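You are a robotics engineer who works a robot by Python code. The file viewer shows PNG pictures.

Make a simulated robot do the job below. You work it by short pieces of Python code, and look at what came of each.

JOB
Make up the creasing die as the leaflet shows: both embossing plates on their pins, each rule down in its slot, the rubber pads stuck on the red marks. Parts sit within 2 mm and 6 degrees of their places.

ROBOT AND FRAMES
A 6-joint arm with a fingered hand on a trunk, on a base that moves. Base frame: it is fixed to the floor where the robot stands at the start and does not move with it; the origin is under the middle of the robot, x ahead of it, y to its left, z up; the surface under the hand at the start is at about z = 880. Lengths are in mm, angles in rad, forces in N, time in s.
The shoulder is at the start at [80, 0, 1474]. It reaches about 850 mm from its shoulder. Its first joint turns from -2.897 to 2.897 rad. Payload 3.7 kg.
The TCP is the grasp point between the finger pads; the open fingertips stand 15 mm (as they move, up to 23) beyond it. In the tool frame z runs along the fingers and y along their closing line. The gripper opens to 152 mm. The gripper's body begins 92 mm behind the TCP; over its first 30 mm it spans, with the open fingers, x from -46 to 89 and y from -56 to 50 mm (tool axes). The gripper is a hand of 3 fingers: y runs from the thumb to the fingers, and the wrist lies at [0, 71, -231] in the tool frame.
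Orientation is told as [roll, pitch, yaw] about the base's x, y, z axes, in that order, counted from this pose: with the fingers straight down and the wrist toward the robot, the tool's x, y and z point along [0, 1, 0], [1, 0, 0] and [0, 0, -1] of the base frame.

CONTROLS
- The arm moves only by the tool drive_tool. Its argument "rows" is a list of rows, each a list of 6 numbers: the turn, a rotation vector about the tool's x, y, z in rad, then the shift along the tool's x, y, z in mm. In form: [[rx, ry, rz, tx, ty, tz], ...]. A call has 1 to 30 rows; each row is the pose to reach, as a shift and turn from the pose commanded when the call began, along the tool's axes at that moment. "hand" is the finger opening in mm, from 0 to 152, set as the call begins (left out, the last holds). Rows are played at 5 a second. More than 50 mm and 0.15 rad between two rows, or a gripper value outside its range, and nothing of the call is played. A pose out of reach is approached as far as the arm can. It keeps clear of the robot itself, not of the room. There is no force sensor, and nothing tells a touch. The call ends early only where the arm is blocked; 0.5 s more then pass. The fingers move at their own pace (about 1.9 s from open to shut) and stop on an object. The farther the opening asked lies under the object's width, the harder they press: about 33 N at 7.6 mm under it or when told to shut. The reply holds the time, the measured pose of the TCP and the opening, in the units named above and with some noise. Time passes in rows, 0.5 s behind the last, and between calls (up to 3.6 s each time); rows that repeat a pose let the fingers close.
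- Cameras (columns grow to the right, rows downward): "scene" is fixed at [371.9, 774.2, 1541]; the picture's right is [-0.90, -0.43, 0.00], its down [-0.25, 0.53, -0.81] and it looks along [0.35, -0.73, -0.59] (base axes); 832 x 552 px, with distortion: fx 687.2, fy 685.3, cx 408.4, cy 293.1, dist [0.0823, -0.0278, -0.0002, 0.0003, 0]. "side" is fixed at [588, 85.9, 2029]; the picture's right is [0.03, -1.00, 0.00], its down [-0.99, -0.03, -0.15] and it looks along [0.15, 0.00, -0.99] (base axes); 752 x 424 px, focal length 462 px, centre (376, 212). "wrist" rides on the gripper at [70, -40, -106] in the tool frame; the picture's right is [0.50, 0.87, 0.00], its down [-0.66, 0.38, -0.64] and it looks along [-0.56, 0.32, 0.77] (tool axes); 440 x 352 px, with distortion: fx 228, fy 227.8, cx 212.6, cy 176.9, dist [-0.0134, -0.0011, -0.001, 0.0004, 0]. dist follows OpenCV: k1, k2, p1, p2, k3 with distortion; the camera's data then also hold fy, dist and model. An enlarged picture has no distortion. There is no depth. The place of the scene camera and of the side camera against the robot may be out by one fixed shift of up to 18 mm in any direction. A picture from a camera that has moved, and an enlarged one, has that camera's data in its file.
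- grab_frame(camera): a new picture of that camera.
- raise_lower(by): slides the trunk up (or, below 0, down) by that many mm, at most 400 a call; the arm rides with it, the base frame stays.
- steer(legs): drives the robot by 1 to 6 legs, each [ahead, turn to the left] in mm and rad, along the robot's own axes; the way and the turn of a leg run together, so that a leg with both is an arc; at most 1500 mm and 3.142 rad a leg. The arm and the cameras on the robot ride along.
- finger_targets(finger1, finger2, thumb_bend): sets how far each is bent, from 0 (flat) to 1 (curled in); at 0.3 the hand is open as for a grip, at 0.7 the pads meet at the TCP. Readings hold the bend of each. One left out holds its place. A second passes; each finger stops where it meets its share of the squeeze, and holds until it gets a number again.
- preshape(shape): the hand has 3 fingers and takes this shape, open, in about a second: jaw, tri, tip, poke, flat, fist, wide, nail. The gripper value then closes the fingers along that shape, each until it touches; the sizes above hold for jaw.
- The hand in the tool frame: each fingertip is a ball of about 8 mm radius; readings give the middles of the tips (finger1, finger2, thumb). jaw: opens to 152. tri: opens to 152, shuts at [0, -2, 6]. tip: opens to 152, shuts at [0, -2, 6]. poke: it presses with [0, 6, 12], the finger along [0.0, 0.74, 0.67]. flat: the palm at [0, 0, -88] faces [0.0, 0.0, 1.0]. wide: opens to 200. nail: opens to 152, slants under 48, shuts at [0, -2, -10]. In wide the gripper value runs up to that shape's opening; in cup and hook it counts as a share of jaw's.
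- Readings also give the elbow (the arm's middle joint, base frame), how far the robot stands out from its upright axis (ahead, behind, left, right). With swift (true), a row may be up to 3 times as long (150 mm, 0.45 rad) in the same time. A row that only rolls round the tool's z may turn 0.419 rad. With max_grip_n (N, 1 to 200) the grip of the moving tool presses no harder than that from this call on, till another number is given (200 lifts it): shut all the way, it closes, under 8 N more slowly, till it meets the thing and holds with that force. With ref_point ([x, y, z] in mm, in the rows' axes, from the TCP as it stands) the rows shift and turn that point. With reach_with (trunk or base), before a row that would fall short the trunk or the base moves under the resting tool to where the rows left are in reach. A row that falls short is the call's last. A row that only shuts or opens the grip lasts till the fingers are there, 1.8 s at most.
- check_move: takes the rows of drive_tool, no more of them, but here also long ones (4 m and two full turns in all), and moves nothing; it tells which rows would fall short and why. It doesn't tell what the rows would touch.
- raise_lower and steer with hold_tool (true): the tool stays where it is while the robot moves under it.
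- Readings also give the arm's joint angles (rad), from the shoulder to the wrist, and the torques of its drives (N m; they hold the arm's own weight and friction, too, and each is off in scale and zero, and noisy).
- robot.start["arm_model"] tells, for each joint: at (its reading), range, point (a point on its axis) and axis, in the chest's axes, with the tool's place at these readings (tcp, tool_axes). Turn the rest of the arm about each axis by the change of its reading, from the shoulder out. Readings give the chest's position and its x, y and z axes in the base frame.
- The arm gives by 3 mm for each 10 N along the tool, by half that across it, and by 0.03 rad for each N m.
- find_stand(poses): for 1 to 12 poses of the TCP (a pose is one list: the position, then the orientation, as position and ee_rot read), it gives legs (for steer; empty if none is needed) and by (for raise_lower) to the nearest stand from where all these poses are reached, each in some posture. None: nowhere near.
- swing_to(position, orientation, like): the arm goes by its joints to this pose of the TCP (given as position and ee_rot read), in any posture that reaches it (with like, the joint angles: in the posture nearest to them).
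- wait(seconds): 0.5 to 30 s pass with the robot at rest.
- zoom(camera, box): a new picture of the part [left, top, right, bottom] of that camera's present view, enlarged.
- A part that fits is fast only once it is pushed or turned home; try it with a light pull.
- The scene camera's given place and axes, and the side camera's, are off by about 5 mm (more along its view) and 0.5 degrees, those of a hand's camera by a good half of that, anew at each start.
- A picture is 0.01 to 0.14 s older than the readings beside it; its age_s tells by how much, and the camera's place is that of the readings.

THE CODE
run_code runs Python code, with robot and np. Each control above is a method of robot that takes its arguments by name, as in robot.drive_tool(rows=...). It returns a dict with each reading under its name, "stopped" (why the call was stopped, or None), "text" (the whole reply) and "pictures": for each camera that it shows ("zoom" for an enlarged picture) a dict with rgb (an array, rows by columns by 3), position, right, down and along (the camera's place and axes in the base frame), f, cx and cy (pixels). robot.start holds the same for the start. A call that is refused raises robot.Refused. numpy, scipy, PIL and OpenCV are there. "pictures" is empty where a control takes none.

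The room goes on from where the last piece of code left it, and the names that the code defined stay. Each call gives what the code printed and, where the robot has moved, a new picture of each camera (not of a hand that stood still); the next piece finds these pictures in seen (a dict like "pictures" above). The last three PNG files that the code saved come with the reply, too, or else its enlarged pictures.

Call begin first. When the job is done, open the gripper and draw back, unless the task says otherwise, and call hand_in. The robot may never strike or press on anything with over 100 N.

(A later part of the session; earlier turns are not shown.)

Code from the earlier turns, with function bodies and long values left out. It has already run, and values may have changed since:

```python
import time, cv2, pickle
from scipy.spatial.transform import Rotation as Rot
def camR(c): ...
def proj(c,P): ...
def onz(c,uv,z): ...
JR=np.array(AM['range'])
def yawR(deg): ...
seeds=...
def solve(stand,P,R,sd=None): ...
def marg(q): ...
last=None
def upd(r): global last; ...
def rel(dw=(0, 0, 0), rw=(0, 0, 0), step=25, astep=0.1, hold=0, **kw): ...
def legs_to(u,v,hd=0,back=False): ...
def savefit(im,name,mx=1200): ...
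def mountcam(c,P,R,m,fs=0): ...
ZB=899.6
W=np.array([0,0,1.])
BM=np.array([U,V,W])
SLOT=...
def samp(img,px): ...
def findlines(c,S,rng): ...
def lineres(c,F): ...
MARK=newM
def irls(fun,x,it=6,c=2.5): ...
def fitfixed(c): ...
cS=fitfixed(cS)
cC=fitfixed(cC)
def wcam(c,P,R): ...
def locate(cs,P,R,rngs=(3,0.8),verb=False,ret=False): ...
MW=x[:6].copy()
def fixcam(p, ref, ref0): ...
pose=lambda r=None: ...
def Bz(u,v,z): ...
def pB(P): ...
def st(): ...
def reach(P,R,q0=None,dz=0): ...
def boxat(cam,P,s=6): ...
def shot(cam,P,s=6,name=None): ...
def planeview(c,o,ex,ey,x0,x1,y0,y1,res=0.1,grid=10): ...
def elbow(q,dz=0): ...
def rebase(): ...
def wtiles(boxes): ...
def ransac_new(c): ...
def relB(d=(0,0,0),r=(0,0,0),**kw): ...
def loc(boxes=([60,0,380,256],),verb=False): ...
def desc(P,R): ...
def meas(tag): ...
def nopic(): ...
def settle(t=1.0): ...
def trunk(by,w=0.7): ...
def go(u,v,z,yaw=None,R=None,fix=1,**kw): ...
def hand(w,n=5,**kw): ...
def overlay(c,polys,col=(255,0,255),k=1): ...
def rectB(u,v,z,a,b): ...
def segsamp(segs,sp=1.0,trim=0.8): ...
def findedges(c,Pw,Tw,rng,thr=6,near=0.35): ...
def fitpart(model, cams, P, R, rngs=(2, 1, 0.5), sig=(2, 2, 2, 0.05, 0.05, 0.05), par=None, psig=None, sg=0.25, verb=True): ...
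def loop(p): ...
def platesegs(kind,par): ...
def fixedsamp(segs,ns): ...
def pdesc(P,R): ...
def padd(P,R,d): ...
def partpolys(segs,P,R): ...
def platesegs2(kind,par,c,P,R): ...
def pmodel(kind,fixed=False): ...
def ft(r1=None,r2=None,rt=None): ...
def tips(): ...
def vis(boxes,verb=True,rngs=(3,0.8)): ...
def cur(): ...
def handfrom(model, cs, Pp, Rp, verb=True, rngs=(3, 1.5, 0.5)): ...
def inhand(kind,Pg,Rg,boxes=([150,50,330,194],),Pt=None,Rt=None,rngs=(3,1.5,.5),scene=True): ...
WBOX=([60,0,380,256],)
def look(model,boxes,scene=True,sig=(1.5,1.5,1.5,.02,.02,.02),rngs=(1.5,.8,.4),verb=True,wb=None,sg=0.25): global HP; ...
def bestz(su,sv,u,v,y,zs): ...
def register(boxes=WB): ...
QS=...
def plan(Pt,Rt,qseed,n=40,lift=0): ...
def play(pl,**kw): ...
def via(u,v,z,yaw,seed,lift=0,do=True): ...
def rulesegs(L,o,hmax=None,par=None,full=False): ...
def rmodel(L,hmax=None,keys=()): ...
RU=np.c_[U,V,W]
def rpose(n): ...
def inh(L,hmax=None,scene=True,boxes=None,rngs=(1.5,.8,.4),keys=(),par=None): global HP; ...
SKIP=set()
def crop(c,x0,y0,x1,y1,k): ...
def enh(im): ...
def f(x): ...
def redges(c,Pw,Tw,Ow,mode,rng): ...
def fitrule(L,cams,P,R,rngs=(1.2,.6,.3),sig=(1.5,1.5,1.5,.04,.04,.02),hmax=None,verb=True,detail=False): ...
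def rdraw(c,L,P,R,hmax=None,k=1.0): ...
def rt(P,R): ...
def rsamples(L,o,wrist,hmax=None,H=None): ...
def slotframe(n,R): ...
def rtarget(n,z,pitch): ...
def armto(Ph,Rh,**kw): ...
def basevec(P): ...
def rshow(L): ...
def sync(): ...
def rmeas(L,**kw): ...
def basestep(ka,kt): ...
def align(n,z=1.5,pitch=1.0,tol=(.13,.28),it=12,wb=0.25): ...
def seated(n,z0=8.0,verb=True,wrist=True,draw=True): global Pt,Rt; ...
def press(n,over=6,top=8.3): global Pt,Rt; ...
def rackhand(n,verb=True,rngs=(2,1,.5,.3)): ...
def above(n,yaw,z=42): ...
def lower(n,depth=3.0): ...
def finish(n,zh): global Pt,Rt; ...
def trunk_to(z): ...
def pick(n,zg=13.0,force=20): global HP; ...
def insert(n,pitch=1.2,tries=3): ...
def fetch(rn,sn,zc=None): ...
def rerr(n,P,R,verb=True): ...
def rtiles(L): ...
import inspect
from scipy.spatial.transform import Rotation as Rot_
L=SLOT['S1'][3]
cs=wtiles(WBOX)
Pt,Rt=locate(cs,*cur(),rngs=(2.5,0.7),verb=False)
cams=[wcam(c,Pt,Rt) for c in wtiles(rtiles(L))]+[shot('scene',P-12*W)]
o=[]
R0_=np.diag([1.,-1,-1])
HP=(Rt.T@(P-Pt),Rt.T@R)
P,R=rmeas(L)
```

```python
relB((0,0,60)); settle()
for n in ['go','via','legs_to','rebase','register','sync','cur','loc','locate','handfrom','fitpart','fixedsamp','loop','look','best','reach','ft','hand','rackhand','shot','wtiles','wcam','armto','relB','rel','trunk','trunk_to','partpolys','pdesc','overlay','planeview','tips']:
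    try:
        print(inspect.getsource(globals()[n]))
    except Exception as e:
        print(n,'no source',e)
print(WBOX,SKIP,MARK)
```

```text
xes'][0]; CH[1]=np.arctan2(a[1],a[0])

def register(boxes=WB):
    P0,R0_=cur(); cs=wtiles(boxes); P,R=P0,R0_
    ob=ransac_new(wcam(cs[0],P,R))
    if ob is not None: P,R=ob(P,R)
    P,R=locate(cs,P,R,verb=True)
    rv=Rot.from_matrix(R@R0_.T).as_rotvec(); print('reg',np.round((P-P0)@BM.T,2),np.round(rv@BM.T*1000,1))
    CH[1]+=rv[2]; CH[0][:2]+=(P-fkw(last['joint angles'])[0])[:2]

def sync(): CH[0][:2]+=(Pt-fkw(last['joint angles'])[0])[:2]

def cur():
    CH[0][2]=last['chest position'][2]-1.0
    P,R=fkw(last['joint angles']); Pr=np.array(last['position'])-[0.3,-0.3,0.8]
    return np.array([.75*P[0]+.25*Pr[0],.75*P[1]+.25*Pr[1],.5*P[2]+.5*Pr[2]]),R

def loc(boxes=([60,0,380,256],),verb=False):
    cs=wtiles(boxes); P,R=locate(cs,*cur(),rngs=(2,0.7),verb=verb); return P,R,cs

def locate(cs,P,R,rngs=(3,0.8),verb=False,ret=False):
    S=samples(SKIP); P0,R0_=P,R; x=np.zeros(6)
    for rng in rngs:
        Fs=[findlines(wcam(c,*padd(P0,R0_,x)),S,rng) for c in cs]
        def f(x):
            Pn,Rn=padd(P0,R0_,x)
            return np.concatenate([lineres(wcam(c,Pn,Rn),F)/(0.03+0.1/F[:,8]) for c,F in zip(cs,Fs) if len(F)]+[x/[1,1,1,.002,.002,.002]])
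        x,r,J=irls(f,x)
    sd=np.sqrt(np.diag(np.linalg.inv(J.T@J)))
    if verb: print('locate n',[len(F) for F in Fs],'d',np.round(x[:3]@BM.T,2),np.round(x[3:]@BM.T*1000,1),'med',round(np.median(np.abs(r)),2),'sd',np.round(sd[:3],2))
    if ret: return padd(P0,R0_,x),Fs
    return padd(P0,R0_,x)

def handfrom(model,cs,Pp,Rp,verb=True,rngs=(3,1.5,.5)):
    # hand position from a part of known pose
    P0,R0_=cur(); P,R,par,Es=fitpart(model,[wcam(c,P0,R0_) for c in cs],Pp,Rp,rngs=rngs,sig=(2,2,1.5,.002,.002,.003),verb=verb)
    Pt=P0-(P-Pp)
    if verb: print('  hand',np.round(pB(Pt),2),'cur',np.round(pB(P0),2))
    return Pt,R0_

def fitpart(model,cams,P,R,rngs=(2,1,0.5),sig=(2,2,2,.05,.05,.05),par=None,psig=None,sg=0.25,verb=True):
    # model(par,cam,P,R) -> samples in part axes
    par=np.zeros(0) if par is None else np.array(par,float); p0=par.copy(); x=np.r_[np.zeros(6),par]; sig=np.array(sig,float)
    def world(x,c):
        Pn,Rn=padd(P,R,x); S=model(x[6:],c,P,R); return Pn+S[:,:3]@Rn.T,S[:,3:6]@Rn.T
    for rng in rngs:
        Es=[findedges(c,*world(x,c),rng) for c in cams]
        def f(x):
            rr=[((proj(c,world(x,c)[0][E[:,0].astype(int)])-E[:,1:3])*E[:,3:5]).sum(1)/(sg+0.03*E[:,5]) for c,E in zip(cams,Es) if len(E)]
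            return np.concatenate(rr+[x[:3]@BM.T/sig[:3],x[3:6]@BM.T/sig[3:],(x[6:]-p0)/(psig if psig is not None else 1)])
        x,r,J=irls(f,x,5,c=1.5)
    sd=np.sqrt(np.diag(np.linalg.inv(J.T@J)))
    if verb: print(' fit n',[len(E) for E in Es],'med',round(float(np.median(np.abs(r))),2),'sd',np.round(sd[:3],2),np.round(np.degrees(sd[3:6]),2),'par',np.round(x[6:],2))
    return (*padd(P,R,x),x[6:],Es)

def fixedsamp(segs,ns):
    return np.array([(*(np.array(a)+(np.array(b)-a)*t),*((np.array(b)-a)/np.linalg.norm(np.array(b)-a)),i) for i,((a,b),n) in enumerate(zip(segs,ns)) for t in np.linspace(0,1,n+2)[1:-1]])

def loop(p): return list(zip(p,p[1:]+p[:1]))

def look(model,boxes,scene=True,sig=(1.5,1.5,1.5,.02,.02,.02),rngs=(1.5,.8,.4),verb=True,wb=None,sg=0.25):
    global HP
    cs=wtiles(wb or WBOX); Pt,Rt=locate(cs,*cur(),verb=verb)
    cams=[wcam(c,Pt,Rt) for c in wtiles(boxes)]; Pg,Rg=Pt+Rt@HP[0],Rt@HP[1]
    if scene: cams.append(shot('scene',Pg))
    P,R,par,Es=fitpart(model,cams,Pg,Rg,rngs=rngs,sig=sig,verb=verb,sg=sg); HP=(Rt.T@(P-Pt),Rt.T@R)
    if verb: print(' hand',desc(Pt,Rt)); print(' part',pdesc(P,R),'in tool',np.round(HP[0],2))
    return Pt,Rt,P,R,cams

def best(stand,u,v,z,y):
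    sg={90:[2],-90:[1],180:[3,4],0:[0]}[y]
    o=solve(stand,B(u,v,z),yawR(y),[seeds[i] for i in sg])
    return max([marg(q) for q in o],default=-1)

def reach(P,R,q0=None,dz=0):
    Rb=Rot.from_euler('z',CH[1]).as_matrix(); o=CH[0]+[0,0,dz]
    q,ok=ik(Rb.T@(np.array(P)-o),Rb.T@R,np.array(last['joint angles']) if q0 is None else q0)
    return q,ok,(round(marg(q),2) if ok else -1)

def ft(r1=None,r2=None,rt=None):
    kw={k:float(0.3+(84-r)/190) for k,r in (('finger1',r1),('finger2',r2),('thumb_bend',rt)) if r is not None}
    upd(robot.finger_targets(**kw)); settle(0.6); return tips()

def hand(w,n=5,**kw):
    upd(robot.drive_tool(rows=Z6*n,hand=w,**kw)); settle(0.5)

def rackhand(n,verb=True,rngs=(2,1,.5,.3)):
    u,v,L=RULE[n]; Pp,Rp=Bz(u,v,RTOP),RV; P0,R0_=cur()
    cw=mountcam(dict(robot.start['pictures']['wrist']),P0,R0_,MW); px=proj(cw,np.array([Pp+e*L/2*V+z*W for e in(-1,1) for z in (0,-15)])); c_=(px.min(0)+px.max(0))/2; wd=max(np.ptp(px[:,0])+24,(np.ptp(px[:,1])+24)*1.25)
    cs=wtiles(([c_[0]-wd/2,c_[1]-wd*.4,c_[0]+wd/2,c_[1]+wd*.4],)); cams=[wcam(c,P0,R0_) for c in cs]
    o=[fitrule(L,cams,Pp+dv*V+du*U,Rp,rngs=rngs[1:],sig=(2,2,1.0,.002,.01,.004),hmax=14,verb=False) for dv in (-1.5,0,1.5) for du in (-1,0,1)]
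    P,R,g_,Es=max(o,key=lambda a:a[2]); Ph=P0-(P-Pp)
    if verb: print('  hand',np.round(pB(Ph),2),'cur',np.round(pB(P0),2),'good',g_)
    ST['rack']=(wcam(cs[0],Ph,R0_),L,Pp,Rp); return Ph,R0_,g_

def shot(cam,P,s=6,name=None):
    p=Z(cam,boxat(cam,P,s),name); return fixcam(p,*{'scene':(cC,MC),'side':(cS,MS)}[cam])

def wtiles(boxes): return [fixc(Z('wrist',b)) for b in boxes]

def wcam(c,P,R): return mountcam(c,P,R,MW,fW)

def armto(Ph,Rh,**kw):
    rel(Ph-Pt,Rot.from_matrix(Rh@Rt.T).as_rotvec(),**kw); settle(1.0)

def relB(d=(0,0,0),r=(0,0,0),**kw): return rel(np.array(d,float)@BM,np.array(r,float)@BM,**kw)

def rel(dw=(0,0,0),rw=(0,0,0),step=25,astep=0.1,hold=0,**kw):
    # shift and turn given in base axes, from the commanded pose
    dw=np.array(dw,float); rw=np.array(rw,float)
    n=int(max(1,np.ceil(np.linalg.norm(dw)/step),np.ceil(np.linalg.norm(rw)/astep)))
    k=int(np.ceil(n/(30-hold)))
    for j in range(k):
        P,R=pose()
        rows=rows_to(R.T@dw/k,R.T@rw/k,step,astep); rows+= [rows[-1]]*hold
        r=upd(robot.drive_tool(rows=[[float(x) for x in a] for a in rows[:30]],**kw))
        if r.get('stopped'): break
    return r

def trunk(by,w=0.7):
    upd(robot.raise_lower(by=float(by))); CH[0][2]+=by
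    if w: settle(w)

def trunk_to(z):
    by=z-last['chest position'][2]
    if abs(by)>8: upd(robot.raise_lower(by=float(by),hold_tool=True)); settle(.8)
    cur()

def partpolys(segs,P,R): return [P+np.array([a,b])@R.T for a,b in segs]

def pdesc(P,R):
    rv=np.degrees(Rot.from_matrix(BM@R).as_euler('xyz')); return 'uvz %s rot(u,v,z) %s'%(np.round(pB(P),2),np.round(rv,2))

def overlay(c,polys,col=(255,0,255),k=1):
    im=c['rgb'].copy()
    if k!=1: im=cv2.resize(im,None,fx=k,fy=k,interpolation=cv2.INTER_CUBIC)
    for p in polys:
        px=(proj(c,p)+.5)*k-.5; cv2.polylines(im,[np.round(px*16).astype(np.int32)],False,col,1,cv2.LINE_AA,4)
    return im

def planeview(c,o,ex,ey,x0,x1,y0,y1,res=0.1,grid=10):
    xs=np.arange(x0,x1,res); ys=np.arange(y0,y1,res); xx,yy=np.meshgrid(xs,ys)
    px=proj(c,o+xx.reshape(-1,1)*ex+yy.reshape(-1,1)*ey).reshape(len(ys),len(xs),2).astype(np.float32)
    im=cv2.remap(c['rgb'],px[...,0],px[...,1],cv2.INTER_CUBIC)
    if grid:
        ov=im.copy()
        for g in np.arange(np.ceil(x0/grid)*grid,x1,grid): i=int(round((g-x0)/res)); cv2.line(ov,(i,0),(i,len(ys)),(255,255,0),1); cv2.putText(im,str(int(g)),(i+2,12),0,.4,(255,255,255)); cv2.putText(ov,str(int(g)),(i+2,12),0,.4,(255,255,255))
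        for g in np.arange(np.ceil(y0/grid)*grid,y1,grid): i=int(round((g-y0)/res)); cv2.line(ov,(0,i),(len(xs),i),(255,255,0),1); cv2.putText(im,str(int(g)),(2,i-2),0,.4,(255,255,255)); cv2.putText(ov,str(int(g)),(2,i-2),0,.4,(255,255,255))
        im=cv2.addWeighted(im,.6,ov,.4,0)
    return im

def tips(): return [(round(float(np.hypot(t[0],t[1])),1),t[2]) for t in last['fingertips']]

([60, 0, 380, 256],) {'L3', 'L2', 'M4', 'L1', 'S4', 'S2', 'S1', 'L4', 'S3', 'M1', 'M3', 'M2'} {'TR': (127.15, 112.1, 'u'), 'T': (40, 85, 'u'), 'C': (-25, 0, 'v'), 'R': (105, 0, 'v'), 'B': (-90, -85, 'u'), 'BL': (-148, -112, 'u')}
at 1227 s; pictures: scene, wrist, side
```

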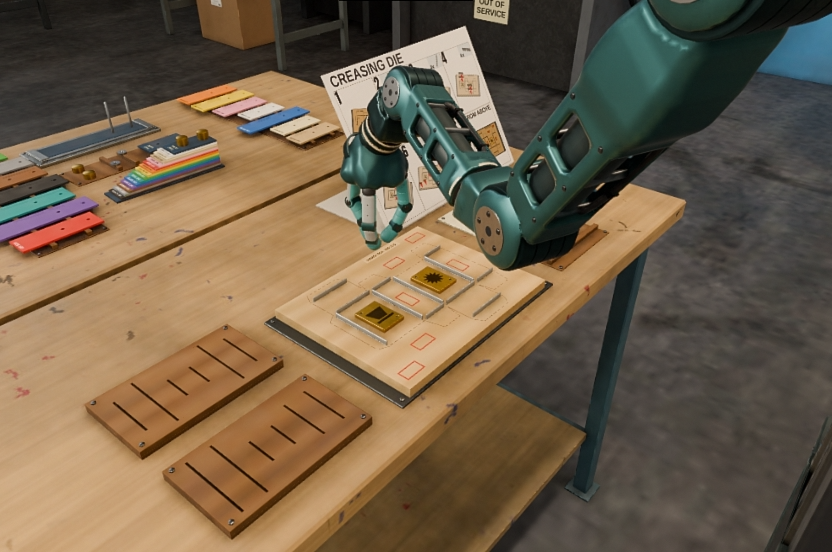

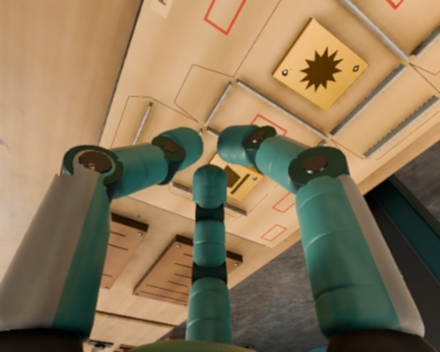

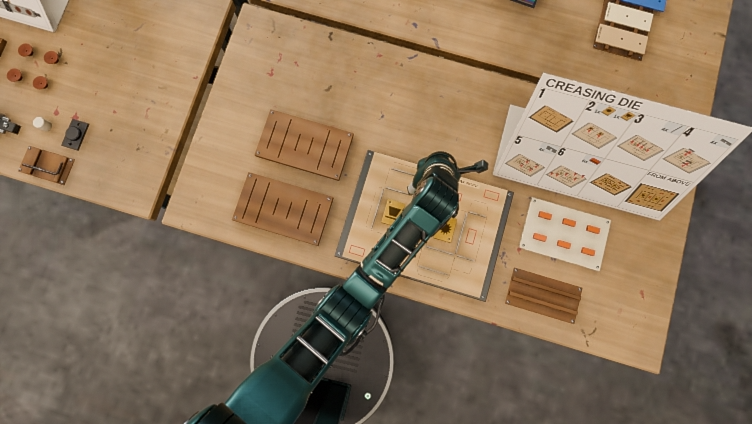

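```python
print(seeds)
p=robot.zoom(camera='side',box=[520,130,700,230])['pictures']['zoom']; savefit(p['rgb'],'a.png')
p=robot.zoom(camera='side',box=[510,185,620,280])['pictures']['zoom']; savefit(p['rgb'],'b.png')
```

```text
[array([ 0. ,  1. ,  0. ,  0.8,  0. , -1.2,  0. ]), array([ 0. ,  1. ,  0. ,  0.8,  0.8, -1.3,  1.6]), array([ 0. ,  1. ,  0. ,  0.8, -0.8, -1.3, -1.6]), array([ 0. ,  1. ,  0. ,  0.8,  0.3, -0.8,  2.6]), array([ 0. ,  1. ,  0. ,  0.8, -0.3, -0.8, -2.6]), array([0. , 1. , 0. , 0.8, 2.4, 0.6, 0. ]), array([ 0. ,  1. ,  0. ,  0.8, -2.4,  0.6,  0. ])]
at 1227 s; pictures: a.png, b.png
```

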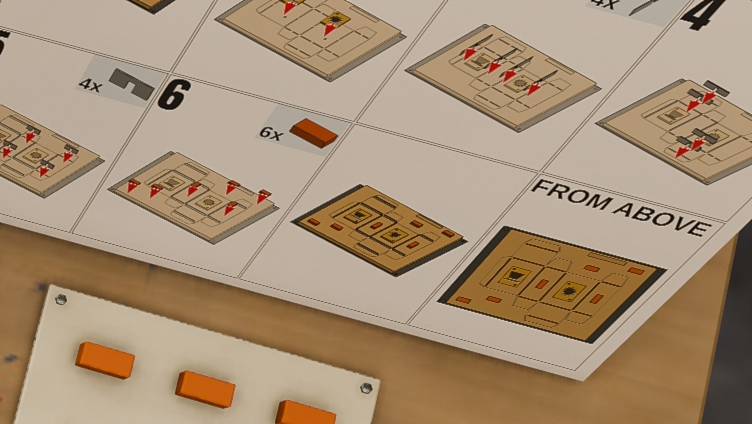

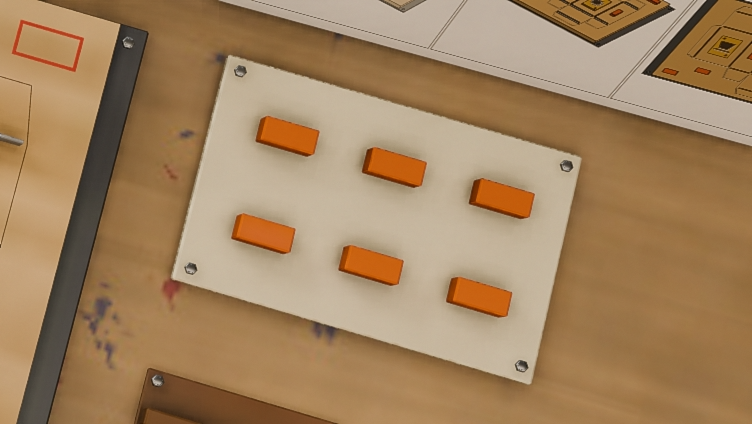

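```python
PD=np.array([30.,14.,10.])
def boxedges(d,cl,sil=False):
    # origin: middle of the top; cl camera in part axes
    L,w,h=d; c0=np.array([0,0,-h/2]); hs=np.array([L,w,h])/2; out=[]
    vis=lambda ax,s: s*(cl[ax]-c0[ax])>hs[ax]
    for ax in range(3):
        a1,a2=[k for k in range(3) if k!=ax]
        for s1 in (-1,1):
            for s2 in (-1,1):
                v1,v2=vis(a1,s1),vis(a2,s2)
                if not(v1 or v2) or (sil and v1 and v2): continue
                p=c0.copy(); p[a1]+=s1*hs[a1]; p[a2]+=s2*hs[a2]; e=np.eye(3)[ax]*(hs[ax]-1.0)
                out.append((p-e,p+e,[18,9,6][ax]))
    return out
def padm(sil=True):
    def m(par,c,P,R):
        d=par if len(par) else PD; E=boxedges(d,R.T@(c['position']-P),sil)
        if len(par):
            E0=boxedges(PD,R.T@(c['position']-P),sil)
            if len(E0)!=len(E): E=E0
        return fixedsamp([(a,b) for a,b,n in E],[n for a,b,n in E])
    return m
def padpolys(c,P,R): return [P+np.array([a,b])@R.T for a,b,n in boxedges(PD,R.T@(c['position']-P))]
PADS0={'a1':(266.3,47),'a2':(326.2,47),'a3':(386.1,47),'b1':(266.5,103),'b2':(326.3,103),'b3':(386.4,103)}
PADS={}
for k,(u,v) in PADS0.items():
    P,R,par,Es=fitpart(padm(),[cS,cC],Bz(u,v,-4.8),RU,rngs=(2,1,.6),sig=(3,3,3,.001,.001,.05),par=PD,psig=np.array([1,1,1.]))
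    print(k,pdesc(P,R)); PADS[k]=(P,R)
def pcrop(c,P,R,k=4,m=25):
    im=overlay(c,padpolys(c,P,R),k=1)
    x,y=proj(c,P)[0].astype(int); return im[y-60:y+60,x-90:x+90]
savefit(cv2.resize(np.vstack([np.hstack([pcrop(c,*PADS[k]) for k in ks]) for c in (cS,cC) for ks in (['b1','b2','b3'],['a1','a2','a3'])]),None,fx=2,fy=2,interpolation=cv2.INTER_CUBIC),'a.png')
```

```text
fit n [66, 66] med 0.42 sd [0.02 0.04 0.04] [0.06 0.06 0.12] par [29.75 13.58  9.38]
a1 uvz [267.2   47.12  -4.38] rot(u,v,z) [-0.04  0.01  0.36]
 fit n [66, 66] med 0.45 sd [0.02 0.04 0.04] [0.06 0.06 0.12] par [29.72 13.6   9.41]
a2 uvz [327.26  47.14  -4.43] rot(u,v,z) [-0.04 -0.01  0.28]
 fit n [66, 66] med 0.46 sd [0.02 0.04 0.04] [0.06 0.06 0.12] par [29.7  13.61  9.4 ]
a3 uvz [387.3   47.16  -4.46] rot(u,v,z) [-0.04 -0.02  0.26]
 fit n [66, 66] med 0.47 sd [0.02 0.04 0.04] [0.06 0.06 0.13] par [29.64 13.53  9.48]
b1 uvz [267.22 103.14  -4.34] rot(u,v,z) [-0.04  0.02  0.33]
 fit n [66, 66] med 0.37 sd [0.02 0.04 0.04] [0.06 0.06 0.12] par [29.64 13.57  9.41]
b2 uvz [327.28 103.18  -4.43] rot(u,v,z) [-0.04  0.01  0.34]
 fit n [66, 66] med 0.44 sd [0.02 0.04 0.04] [0.06 0.06 0.12] par [29.65 13.59  9.43]
b3 uvz [387.34 103.2   -4.46] rot(u,v,z) [-0.04 -0.01  0.23]
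at 1227 s; pictures: a.png
```

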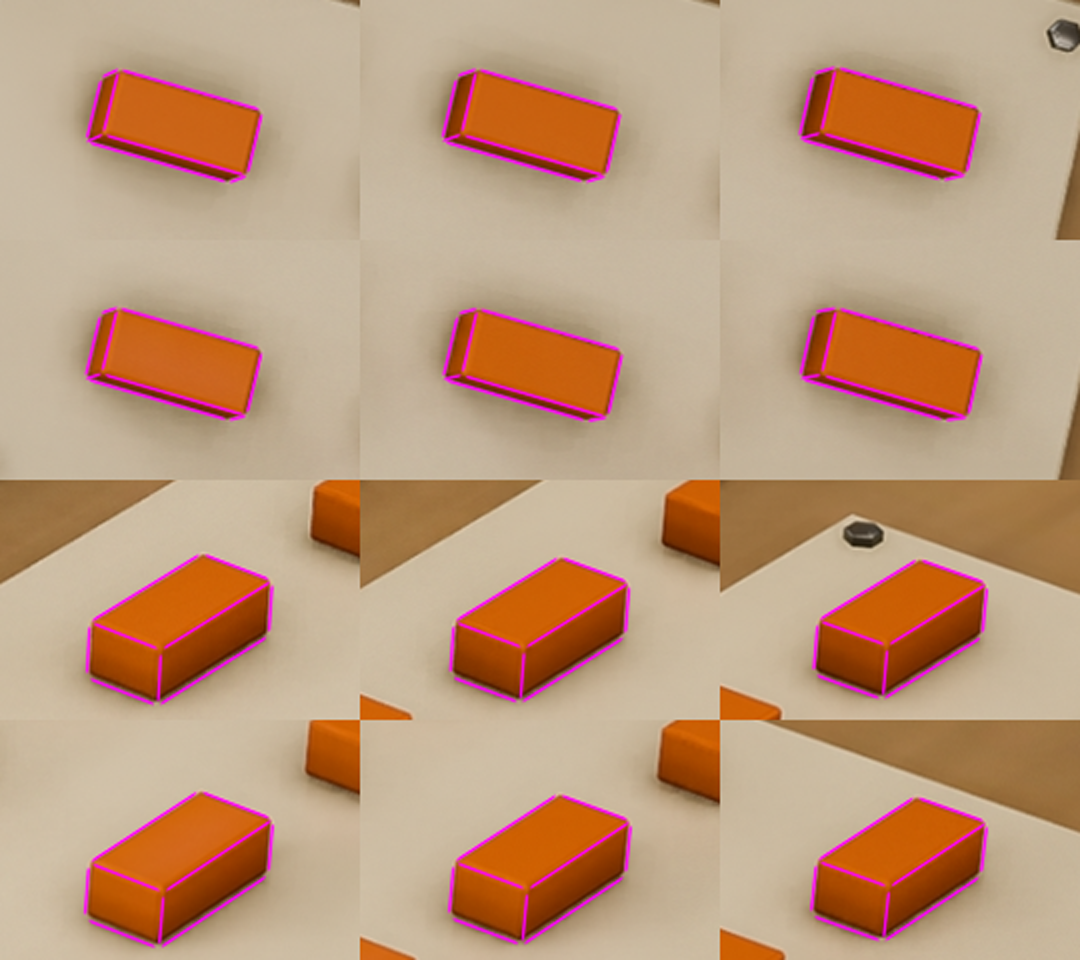

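```python
print(QS, JR, last['robot x, y, heading'], pB(np.array(last['chest position'])), last['joint angles'])
def bestq(stand,u,v,z,yaw):
    o=solve(stand,Bz(u,v,z),yawR(yaw),seeds[:5])
    if not o: return -1,None
    q=max(o,key=marg); return marg(q),q
T_={'a1':(267,47,2),'a3':(387,47,2),'b1':(267,103,2),'b3':(387,103,2),**{k:(m[0],m[1],17) for k,m in MARK.items()}}
for su in (60,130,200):
  for cz in (1330,1400,1460):
    print('stand',su,cz)
    for yaw in (180,120,90,-120,-90):
        print('  ',yaw,' '.join('%s:%5.2f'%(k,bestq((su,-495,0,cz),*t,yaw)[0]) for k,t in T_.items()))
```

```text
{90: array([ 0.2,  0.4,  0. ,  1.4, -0.7, -1.6, -1.9]), -90: array([-0.3,  0.5,  0. ,  1.3,  0.7, -1.6,  1.9]), 180: array([ 0.4,  0.4,  0. ,  1.5,  0.3, -1.4,  2.7]), -180: array([-0.4,  0.4,  0. ,  1.5, -0.3, -1.4, -2.7])} [[-2.8623  2.8623]
 [-1.1519  2.1642]
 [ 0.      0.    ]
 [ 0.0349  2.5656]
 [-2.8623  2.8623]
 [-2.0071  0.9599]
 [-3.002   3.002 ]] [305.3, 288.7, -0.204] [-192.9695 -499.9697  555.6   ] [0.456, 0.478, 0.0, 1.438, 0.267, -1.272, 2.749]
stand 60 1330
   180 a1: 0.30 a3: 0.55 b1: 0.29 b3: 0.59 TR:-1.00 T:-1.00 C: 0.05 R:-1.00 B: 0.24 BL: 0.29
   120 a1: 0.50 a3: 0.35 b1: 0.60 b3: 0.49 TR: 0.45 T: 0.31 C: 0.09 R: 0.22 B:-1.00 BL:-1.00
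   90 a1: 0.33 a3: 0.58 b1: 0.46 b3:-1.00 TR: 0.23 T: 0.07 C:-1.00 R:-1.00 B:-1.00 BL:-1.00
   -120 a1: 0.18 a3:-1.00 b1: 0.38 b3:-1.00 TR: 0.35 T: 0.34 C: 0.27 R: 0.12 B: 0.27 BL: 0.26
   -90 a1:-1.00 a3:-1.00 b1:-1.00 b3:-1.00 TR: 0.13 T: 0.10 C: 0.03 R:-1.00 B: 0.05 BL: 0.14
stand 60 1400
   180 a1: 0.38 a3: 0.68 b1: 0.37 b3:-1.00 TR: 0.02 T:-1.00 C: 0.09 R:-1.00 B: 0.33 BL: 0.50
   120 a1: 0.61 a3: 0.45 b1: 0.72 b3:-1.00 TR: 0.65 T: 0.49 C: 0.27 R: 0.42 B: 0.06 BL:-1.00
   90 a1: 0.52 a3: 0.64 b1: 0.53 b3:-1.00 TR: 0.43 T: 0.25 C:-1.00 R: 0.15 B:-1.00 BL:-1.00
   -120 a1: 0.38 a3:-1.00 b1:-1.00 b3:-1.00 TR: 0.54 T: 0.53 C: 0.48 R: 0.31 B: 0.51 BL: 0.35
   -90 a1: 0.25 a3:-1.00 b1:-1.00 b3:-1.00 TR: 0.38 T: 0.29 C: 0.20 R: 0.03 B: 0.25 BL: 0.35
stand 60 1460
   180 a1: 0.47 a3: 0.30 b1: 0.50 b3:-1.00 TR: 0.05 T:-1.00 C: 0.13 R: 0.00 B: 0.41 BL: 0.60
   120 a1: 0.73 a3: 0.50 b1: 0.48 b3:-1.00 TR: 0.77 T: 0.68 C: 0.44 R: 0.60 B: 0.23 BL: 0.14
   90 a1: 0.73 a3:-1.00 b1:-1.00 b3:-1.00 TR:-1.00 T: 0.48 C: 0.17 R: 0.31 B:-1.00 BL:-1.00
   -120 a1: 0.48 a3:-1.00 b1:-1.00 b3:-1.00 TR: 0.57 T: 0.72 C: 0.66 R: 0.48 B: 0.63 BL: 0.43
   -90 a1:-1.00 a3:-1.00 b1:-1.00 b3:-1.00 TR:-1.00 T: 0.50 C: 0.37 R: 0.20 B: 0.42 BL: 0.53
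stand 130 1330
   180 a1: 0.15 a3: 0.40 b1: 0.14 b3: 0.40 TR:-1.00 T: 0.04 C: 0.20 R:-1.00 B: 0.32 BL: 0.29
   120 a1: 0.45 a3: 0.43 b1: 0.56 b3: 0.54 TR: 0.39 T: 0.26 C: 0.05 R: 0.14 B:-1.00 BL:-1.00
   90 a1: 0.22 a3: 0.43 b1: 0.34 b3: 0.58 TR: 0.16 T: 0.03 C:-1.00 R:-1.00 B:-1.00 BL:-1.00
   -120 a1: 0.19 a3: 0.21 b1: 0.34 b3:-1.00 TR: 0.39 T: 0.42 C: 0.36 R: 0.20 B: 0.28 BL: 0.14
   -90 a1:-1.00 a3: 0.08 b1: 0.16 b3:-1.00 TR: 0.17 T: 0.19 C: 0.14 R:-1.00 B: 0.17 BL: 0.26
stand 130 1400
   180 a1: 0.21 a3: 0.49 b1: 0.20 b3: 0.51 TR:-1.00 T: 0.08 C: 0.26 R:-1.00 B: 0.49 BL: 0.51
   120 a1: 0.65 a3: 0.53 b1: 0.77 b3: 0.67 TR: 0.58 T: 0.45 C: 0.22 R: 0.33 B: 0.02 BL:-1.00
   90 a1: 0.40 a3: 0.63 b1: 0.55 b3:-1.00 TR: 0.37 T: 0.23 C:-1.00 R: 0.05 B:-1.00 BL:-1.00
   -120 a1: 0.37 a3: 0.45 b1: 0.55 b3:-1.00 TR: 0.58 T: 0.61 C: 0.57 R: 0.39 B: 0.36 BL: 0.20
   -90 a1: 0.14 a3:-1.00 b1:-1.00 b3:-1.00 TR: 0.38 T: 0.37 C: 0.32 R: 0.12 B: 0.37 BL: 0.47
stand 130 1460
   180 a1: 0.27 a3: 0.61 b1: 0.27 b3:-1.00 TR:-1.00 T: 0.11 C: 0.33 R:-1.00 B: 0.59 BL: 0.70
   120 a1: 0.85 a3: 0.66 b1: 0.70 b3:-1.00 TR: 0.73 T: 0.64 C: 0.39 R: 0.50 B: 0.18 BL: 0.13
   90 a1: 0.59 a3: 0.58 b1:-1.00 b3:-1.00 TR:-1.00 T:-1.00 C: 0.15 R: 0.22 B:-1.00 BL:-1.00
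   -120 a1: 0.56 a3:-1.00 b1:-1.00 b3:-1.00 TR: 0.74 T: 0.81 C: 0.71 R: 0.57 B: 0.44 BL: 0.26
   -90 a1: 0.42 a3:-1.00 b1:-1.00 b3:-1.00 TR:-1.00 T: 0.58 C: 0.49 R: 0.28 B: 0.55 BL: 0.65
stand 200 1330
   180 a1: 0.01 a3: 0.26 b1:-1.00 b3: 0.25 TR: 0.01 T: 0.18 C: 0.34 R: 0.07 B: 0.34 BL: 0.33
   120 a1: 0.36 a3: 0.51 b1: 0.47 b3: 0.62 TR: 0.34 T: 0.25 C: 0.03 R: 0.08 B:-1.00 BL:-1.00
   90 a1: 0.11 a3: 0.30 b1: 0.24 b3: 0.42 TR: 0.13 T: 0.04 C:-1.00 R:-1.00 B:-1.00 BL:-1.00
   -120 a1: 0.23 a3: 0.18 b1: 0.36 b3: 0.36 TR: 0.46 T: 0.51 C: 0.39 R: 0.28 B: 0.17 BL: 0.05
   -90 a1:-1.00 a3:-1.00 b1: 0.14 b3:-1.00 TR: 0.24 T: 0.29 C: 0.25 R: 0.05 B: 0.29 BL: 0.38
stand 200 1400
   180 a1: 0.03 a3: 0.33 b1: 0.03 b3: 0.32 TR: 0.03 T: 0.24 C: 0.42 R: 0.11 B: 0.55 BL: 0.53
   120 a1: 0.56 a3: 0.64 b1: 0.67 b3: 0.75 TR: 0.54 T: 0.44 C: 0.21 R: 0.26 B: 0.03 BL: 0.02
   90 a1: 0.29 a3: 0.49 b1: 0.45 b3: 0.61 TR: 0.39 T: 0.33 C:-1.00 R:-1.00 B:-1.00 BL:-1.00
   -120 a1: 0.41 a3: 0.37 b1: 0.56 b3: 0.36 TR: 0.66 T: 0.71 C: 0.48 R: 0.49 B: 0.23 BL: 0.08
   -90 a1: 0.16 a3: 0.19 b1: 0.38 b3:-1.00 TR: 0.44 T: 0.48 C: 0.44 R: 0.22 B: 0.49 BL: 0.59
stand 200 1460
   180 a1: 0.07 a3: 0.41 b1: 0.06 b3: 0.43 TR: 0.07 T: 0.31 C: 0.51 R: 0.16 B: 0.74 BL: 0.71
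   120 a1: 0.75 a3: 0.76 b1: 0.76 b3: 0.57 TR: 0.55 T: 0.46 C: 0.39 R: 0.43 B: 0.20 BL: 0.22
   90 a1: 0.48 a3: 0.68 b1:-1.00 b3:-1.00 TR:-1.00 T:-1.00 C: 0.24 R: 0.16 B: 0.03 BL: 0.16
   -120 a1: 0.59 a3: 0.59 b1: 0.56 b3:-1.00 TR: 0.77 T: 0.85 C: 0.57 R: 0.67 B: 0.29 BL: 0.12
   -90 a1: 0.36 a3:-1.00 b1:-1.00 b3:-1.00 TR:-1.00 T: 0.58 C: 0.62 R: 0.39 B: 0.68 BL: 0.75
at 1227 s; pictures: none, as the robot has not moved
```

```python
for cz in (1330,1380,1420,1460):
    print(cz,' '.join('%s:%5.2f'%(k,bestq((-40,-497,0,cz),*t,180)[0]) for k,t in T_.items()))
go(40,20,130,180,fix=0)
L_=legs_to(-40,-497); print(L_)
r=upd(robot.steer(legs=L_)); print(r.get('stopped')); settle(); rebase(); print(pB(np.array(last['chest position'])),desc(*cur()))
```

```text
1330 a1: 0.51 a3:-1.00 b1: 0.53 b3:-1.00 TR: 0.19 T: 0.02 C:-1.00 R: 0.18 B:-1.00 BL: 0.17
1380 a1: 0.58 a3:-1.00 b1: 0.55 b3:-1.00 TR: 0.24 T: 0.04 C:-1.00 R: 0.22 B: 0.02 BL: 0.22
1420 a1: 0.67 a3:-1.00 b1:-1.00 b3:-1.00 TR: 0.28 T: 0.06 C:-1.00 R: 0.26 B: 0.04 BL: 0.27
1460 a1: 0.57 a3:-1.00 b1:-1.00 b3:-1.00 TR: 0.34 T: 0.09 C:-1.00 R: 0.30 B: 0.06 BL: 0.31
[[0, -1.6113299849451963], [156.07624768328924, 0], [0, 1.5564665849020294]]
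None
[ -40.0966 -499.1083  556.8   ] uvz [238.9   -1.76 129.31] yaw 174.87 tilt [0.2  0.23]
at 1239 s; pictures: scene, wrist, side
```

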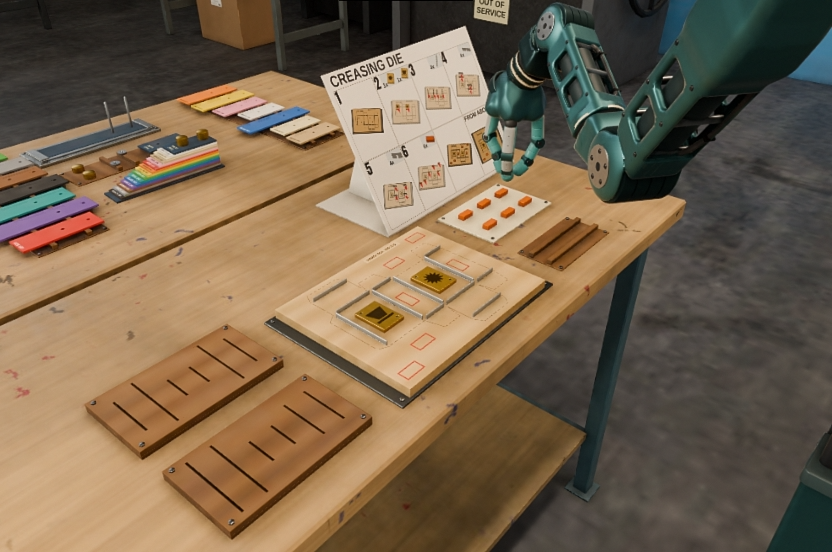

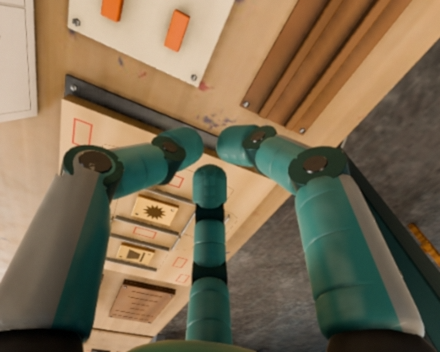

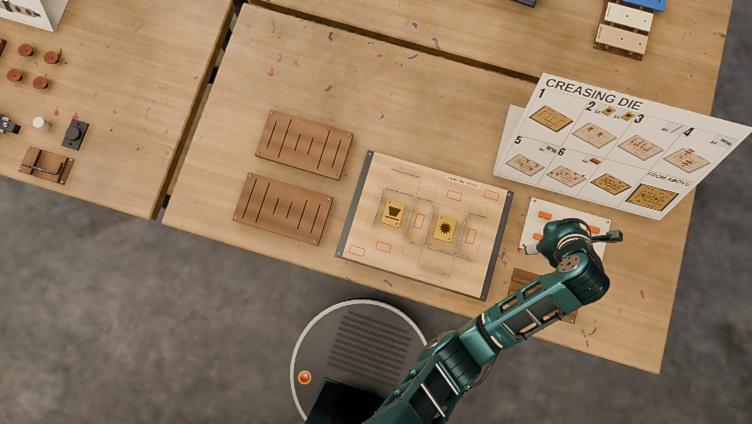

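```python
go(70,60,60,180,fix=0,hand=38); register(); print(desc(*cur()),tips())
Pt,Rt,cs=loc(verb=True); sync(); print(desc(Pt,Rt),desc(*cur()))
trunk_to(1400); Pt,Rt,cs=loc(verb=True); sync(); print(desc(Pt,Rt),desc(*cur()),last['joint angles'])
```

```text
coarse [0. 1. 0.]
locate n [116, 114] d [-0.53  0.16  0.27] [ 0.2 -0.1  4.3] med 0.23 sd [0.05 0.04 0.04]
reg [-0.49  1.13  0.27] [ 0.2 -0.1  4.3]
uvz [69.75 61.54 60.68] yaw -179.57 tilt [ 0.06 -0.16] [(26.4, 6.9), (25.7, 6.2), (27.1, 5.3)]
locate n [154] d [-0.31 -0.23  0.27] [0.5 0.6 0.2] med 0.17 sd [0.06 0.07 0.05]
uvz [69.44 61.32 60.95] yaw -179.56 tilt [ 0.03 -0.14] uvz [69.79 61.51 60.68] yaw -179.57 tilt [ 0.06 -0.16]
locate n [154] d [-0.27 -0.52  0.5 ] [-1.2  0.2 -0.2] med 0.16 sd [0.06 0.07 0.05]
uvz [69.43 61.41 60.75] yaw -179.56 tilt [ 0.03 -0.15] uvz [69.76 61.57 60.25] yaw -179.54 tilt [ 0.04 -0.08] [0.222, 0.426, 0.0, 1.607, 0.169, -1.356, 2.904]
at 1244 s; pictures: scene, wrist, side, 2207_zoom.png, 2208_zoom.png, 2211_zoom.png
```

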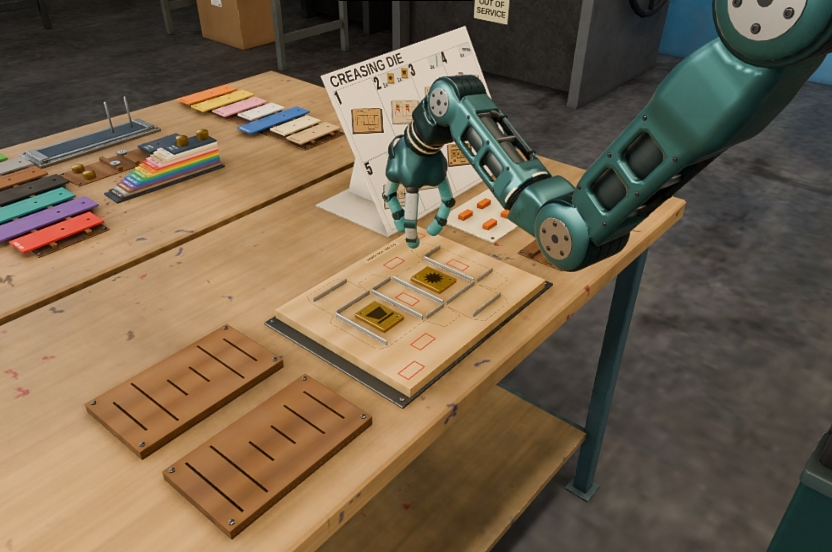

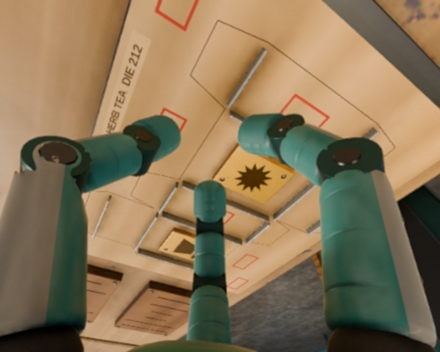

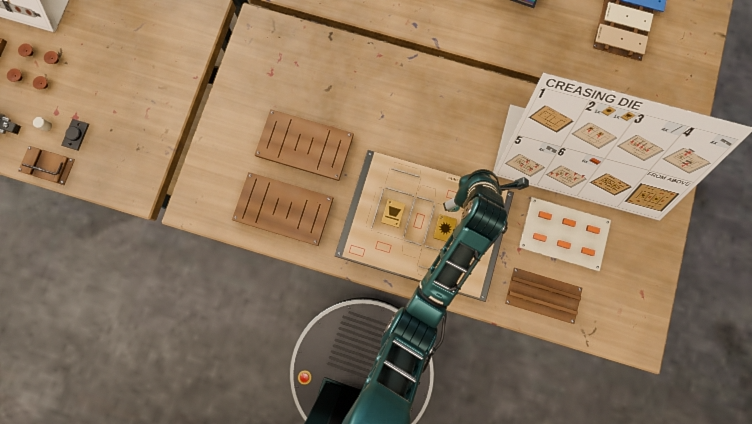

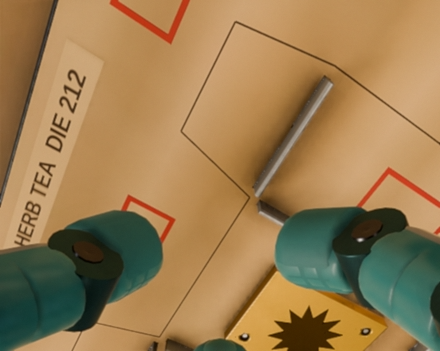

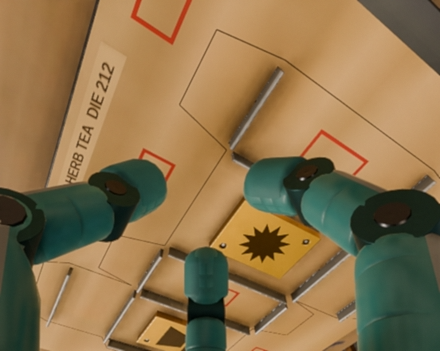

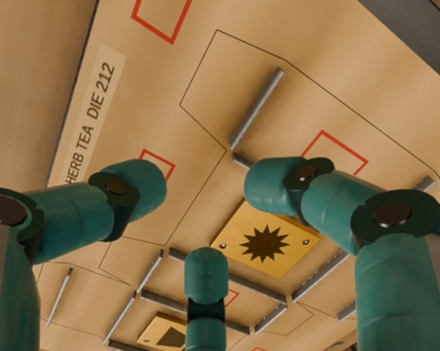

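```python
PD=np.array([29.7,13.6,9.4]); PT=-4.4
for k in PADS: PADS[k]=(Bz(*pB(PADS[k][0])[:2],PT),Rot.from_rotvec(W*np.radians(.1)).as_matrix()@RU)
LEFT=list(PADS)
def traym(k0):
    P0,R0=PADS[k0]
    def m(par,c,P,R):
        out=[]
        for k in LEFT:
            o=R0.T@(PADS[k][0]-P0); E=boxedges(PD,R.T@(c['position']-P)-o,True)
            S=fixedsamp([(a+o,b+o) for a,b,n in E],[n for a,b,n in E]); out.append(S)
        return np.vstack(out)
    return m
def wbox(Pw,P,R,m=14):
    cw=mountcam(dict(robot.start['pictures']['wrist']),P,R,MW); px=proj(cw,Pw); c_=(px.min(0)+px.max(0))/2; wd=max(np.ptp(px[:,0])+2*m,(np.ptp(px[:,1])+2*m)*1.25,74)
    x=min(max(c_[0],wd/2),440-wd/2); y=min(max(c_[1],wd*.4),352-wd*.4); return [x-wd/2,y-wd*.4,x+wd/2,y+wd*.4]
def corners(P,R): return P+np.array([[a*15,b*7,-c*10] for a in(-1,1) for b in(-1,1) for c in (0,1)])@R.T
def trayhand(k,rngs=(3,1.5,.6),verb=True):
    global Pt,Rt
    Pp,Rp=PADS[k]; P0,R0_=cur(); cs=wtiles([wbox(corners(Pp,Rp),P0,R0_),[40,0,400,288]])
    P,R,par,Es=fitpart(traym(k),[wcam(c,P0,R0_) for c in cs],Pp,Rp,rngs=rngs,sig=(2,2,1.0,.002,.002,.004),verb=verb)
    T=Rp@R.T; Pt,Rt=Pp+T@(P0-P),T@R0_
    print('  hand',desc(Pt,Rt),'cur',np.round(pB(P0),2))
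    ims=[]
    for c in cs:
        c=wcam(c,Pt,Rt); ims.append(overlay(c,sum([padpolys(c,*PADS[j]) for j in LEFT],[]),k=1.35))
    savefit(np.hstack(ims),'a.png'); return Pt,Rt
def gtarget(k,yaw,off,z):
    R=yawR(yaw); p=pB(PADS[k][0]-R@np.array([0,off,0])); return np.array([p[0],p[1],z])
tg=gtarget('a1',180,-5.5,2.0); print(tg)
go(tg[0],tg[1],50,180,fix=0); go(tg[0],tg[1],22,180); trayhand('a1'); _=shot('scene',PADS['a1'][0],name='b.png')
```

```text
[267.1951  41.6185   2.    ]
 fit n [66, 206] med 0.51 sd [0.01 0.02 0.04] [0.09 0.08 0.03] par []
  hand uvz [268.06  41.24  21.48] yaw 179.84 tilt [-0.62 -0.07] cur [266.86  42.01  21.36]
at 1250 s; pictures: scene, wrist, side, a.png, b.png
```

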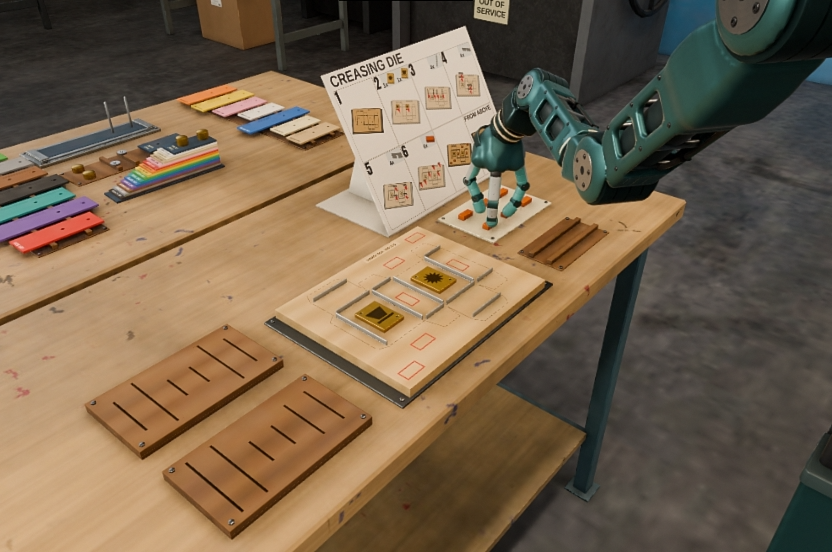

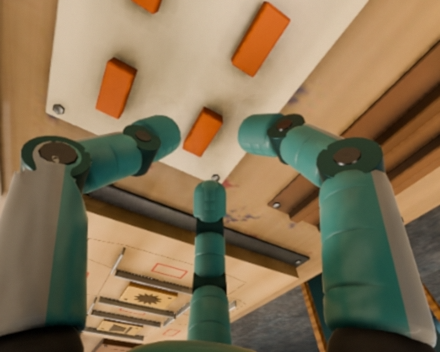

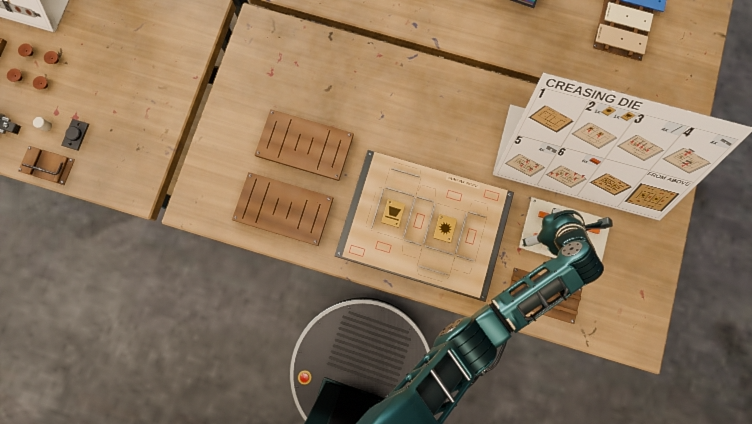

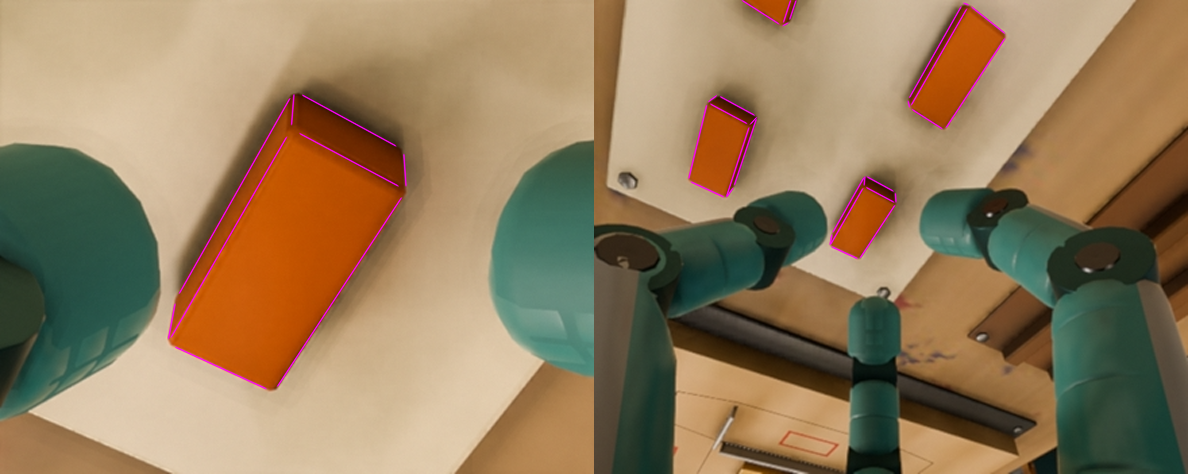

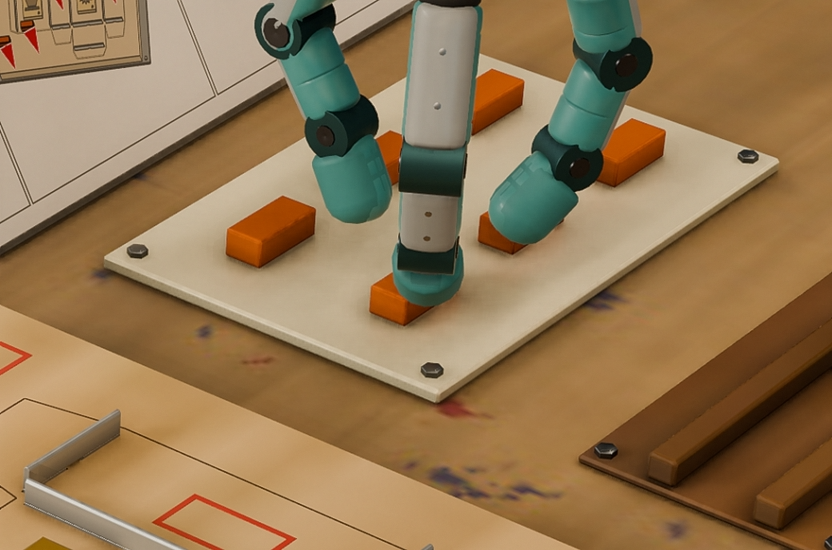

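```python
cw=mountcam(dict(robot.start['pictures']['wrist']),Pt,Rt,MW)
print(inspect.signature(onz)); 
d=camR(cw).T@np.array([(215-cw['cx'])/cw['f'],(178-cw['cy'])/cw['f'],1]); t=(ZB-12-cw['position'][2])/d[2]; print('bolt',pB(cw['position']+t*d))
def settle_over(k,tg,yaw,z,tol=.6,it=5):
    for i in range(it):
        e=np.array([tg[0],tg[1],z])-pB(Pt); rw=Rot.from_matrix(yawR(yaw)@Rt.T).as_rotvec()
        if np.abs(e[:2]).max()<tol and np.linalg.norm(rw)<np.radians(.6) and abs(e[2])<2: return True
        rel(e@BM,rw if np.linalg.norm(rw)>np.radians(.45) else (0,0,0),step=6); settle(.9); trayhand(k,verb=False)
    return False
print(settle_over('a1',tg,180,16))
trunk(4.0-pB(Pt)[2]); trayhand('a1'); _=shot('scene',PADS['a1'][0],name='b.png'); print(tips())
```

```text
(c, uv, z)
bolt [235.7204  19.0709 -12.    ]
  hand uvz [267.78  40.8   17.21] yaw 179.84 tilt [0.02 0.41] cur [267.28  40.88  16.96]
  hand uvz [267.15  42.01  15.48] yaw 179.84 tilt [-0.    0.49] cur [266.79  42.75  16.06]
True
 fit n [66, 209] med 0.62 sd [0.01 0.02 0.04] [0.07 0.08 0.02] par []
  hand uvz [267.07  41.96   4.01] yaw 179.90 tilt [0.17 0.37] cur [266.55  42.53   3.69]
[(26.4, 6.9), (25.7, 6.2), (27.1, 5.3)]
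at 1254 s; pictures: scene, wrist, side, a.png, b.png
```

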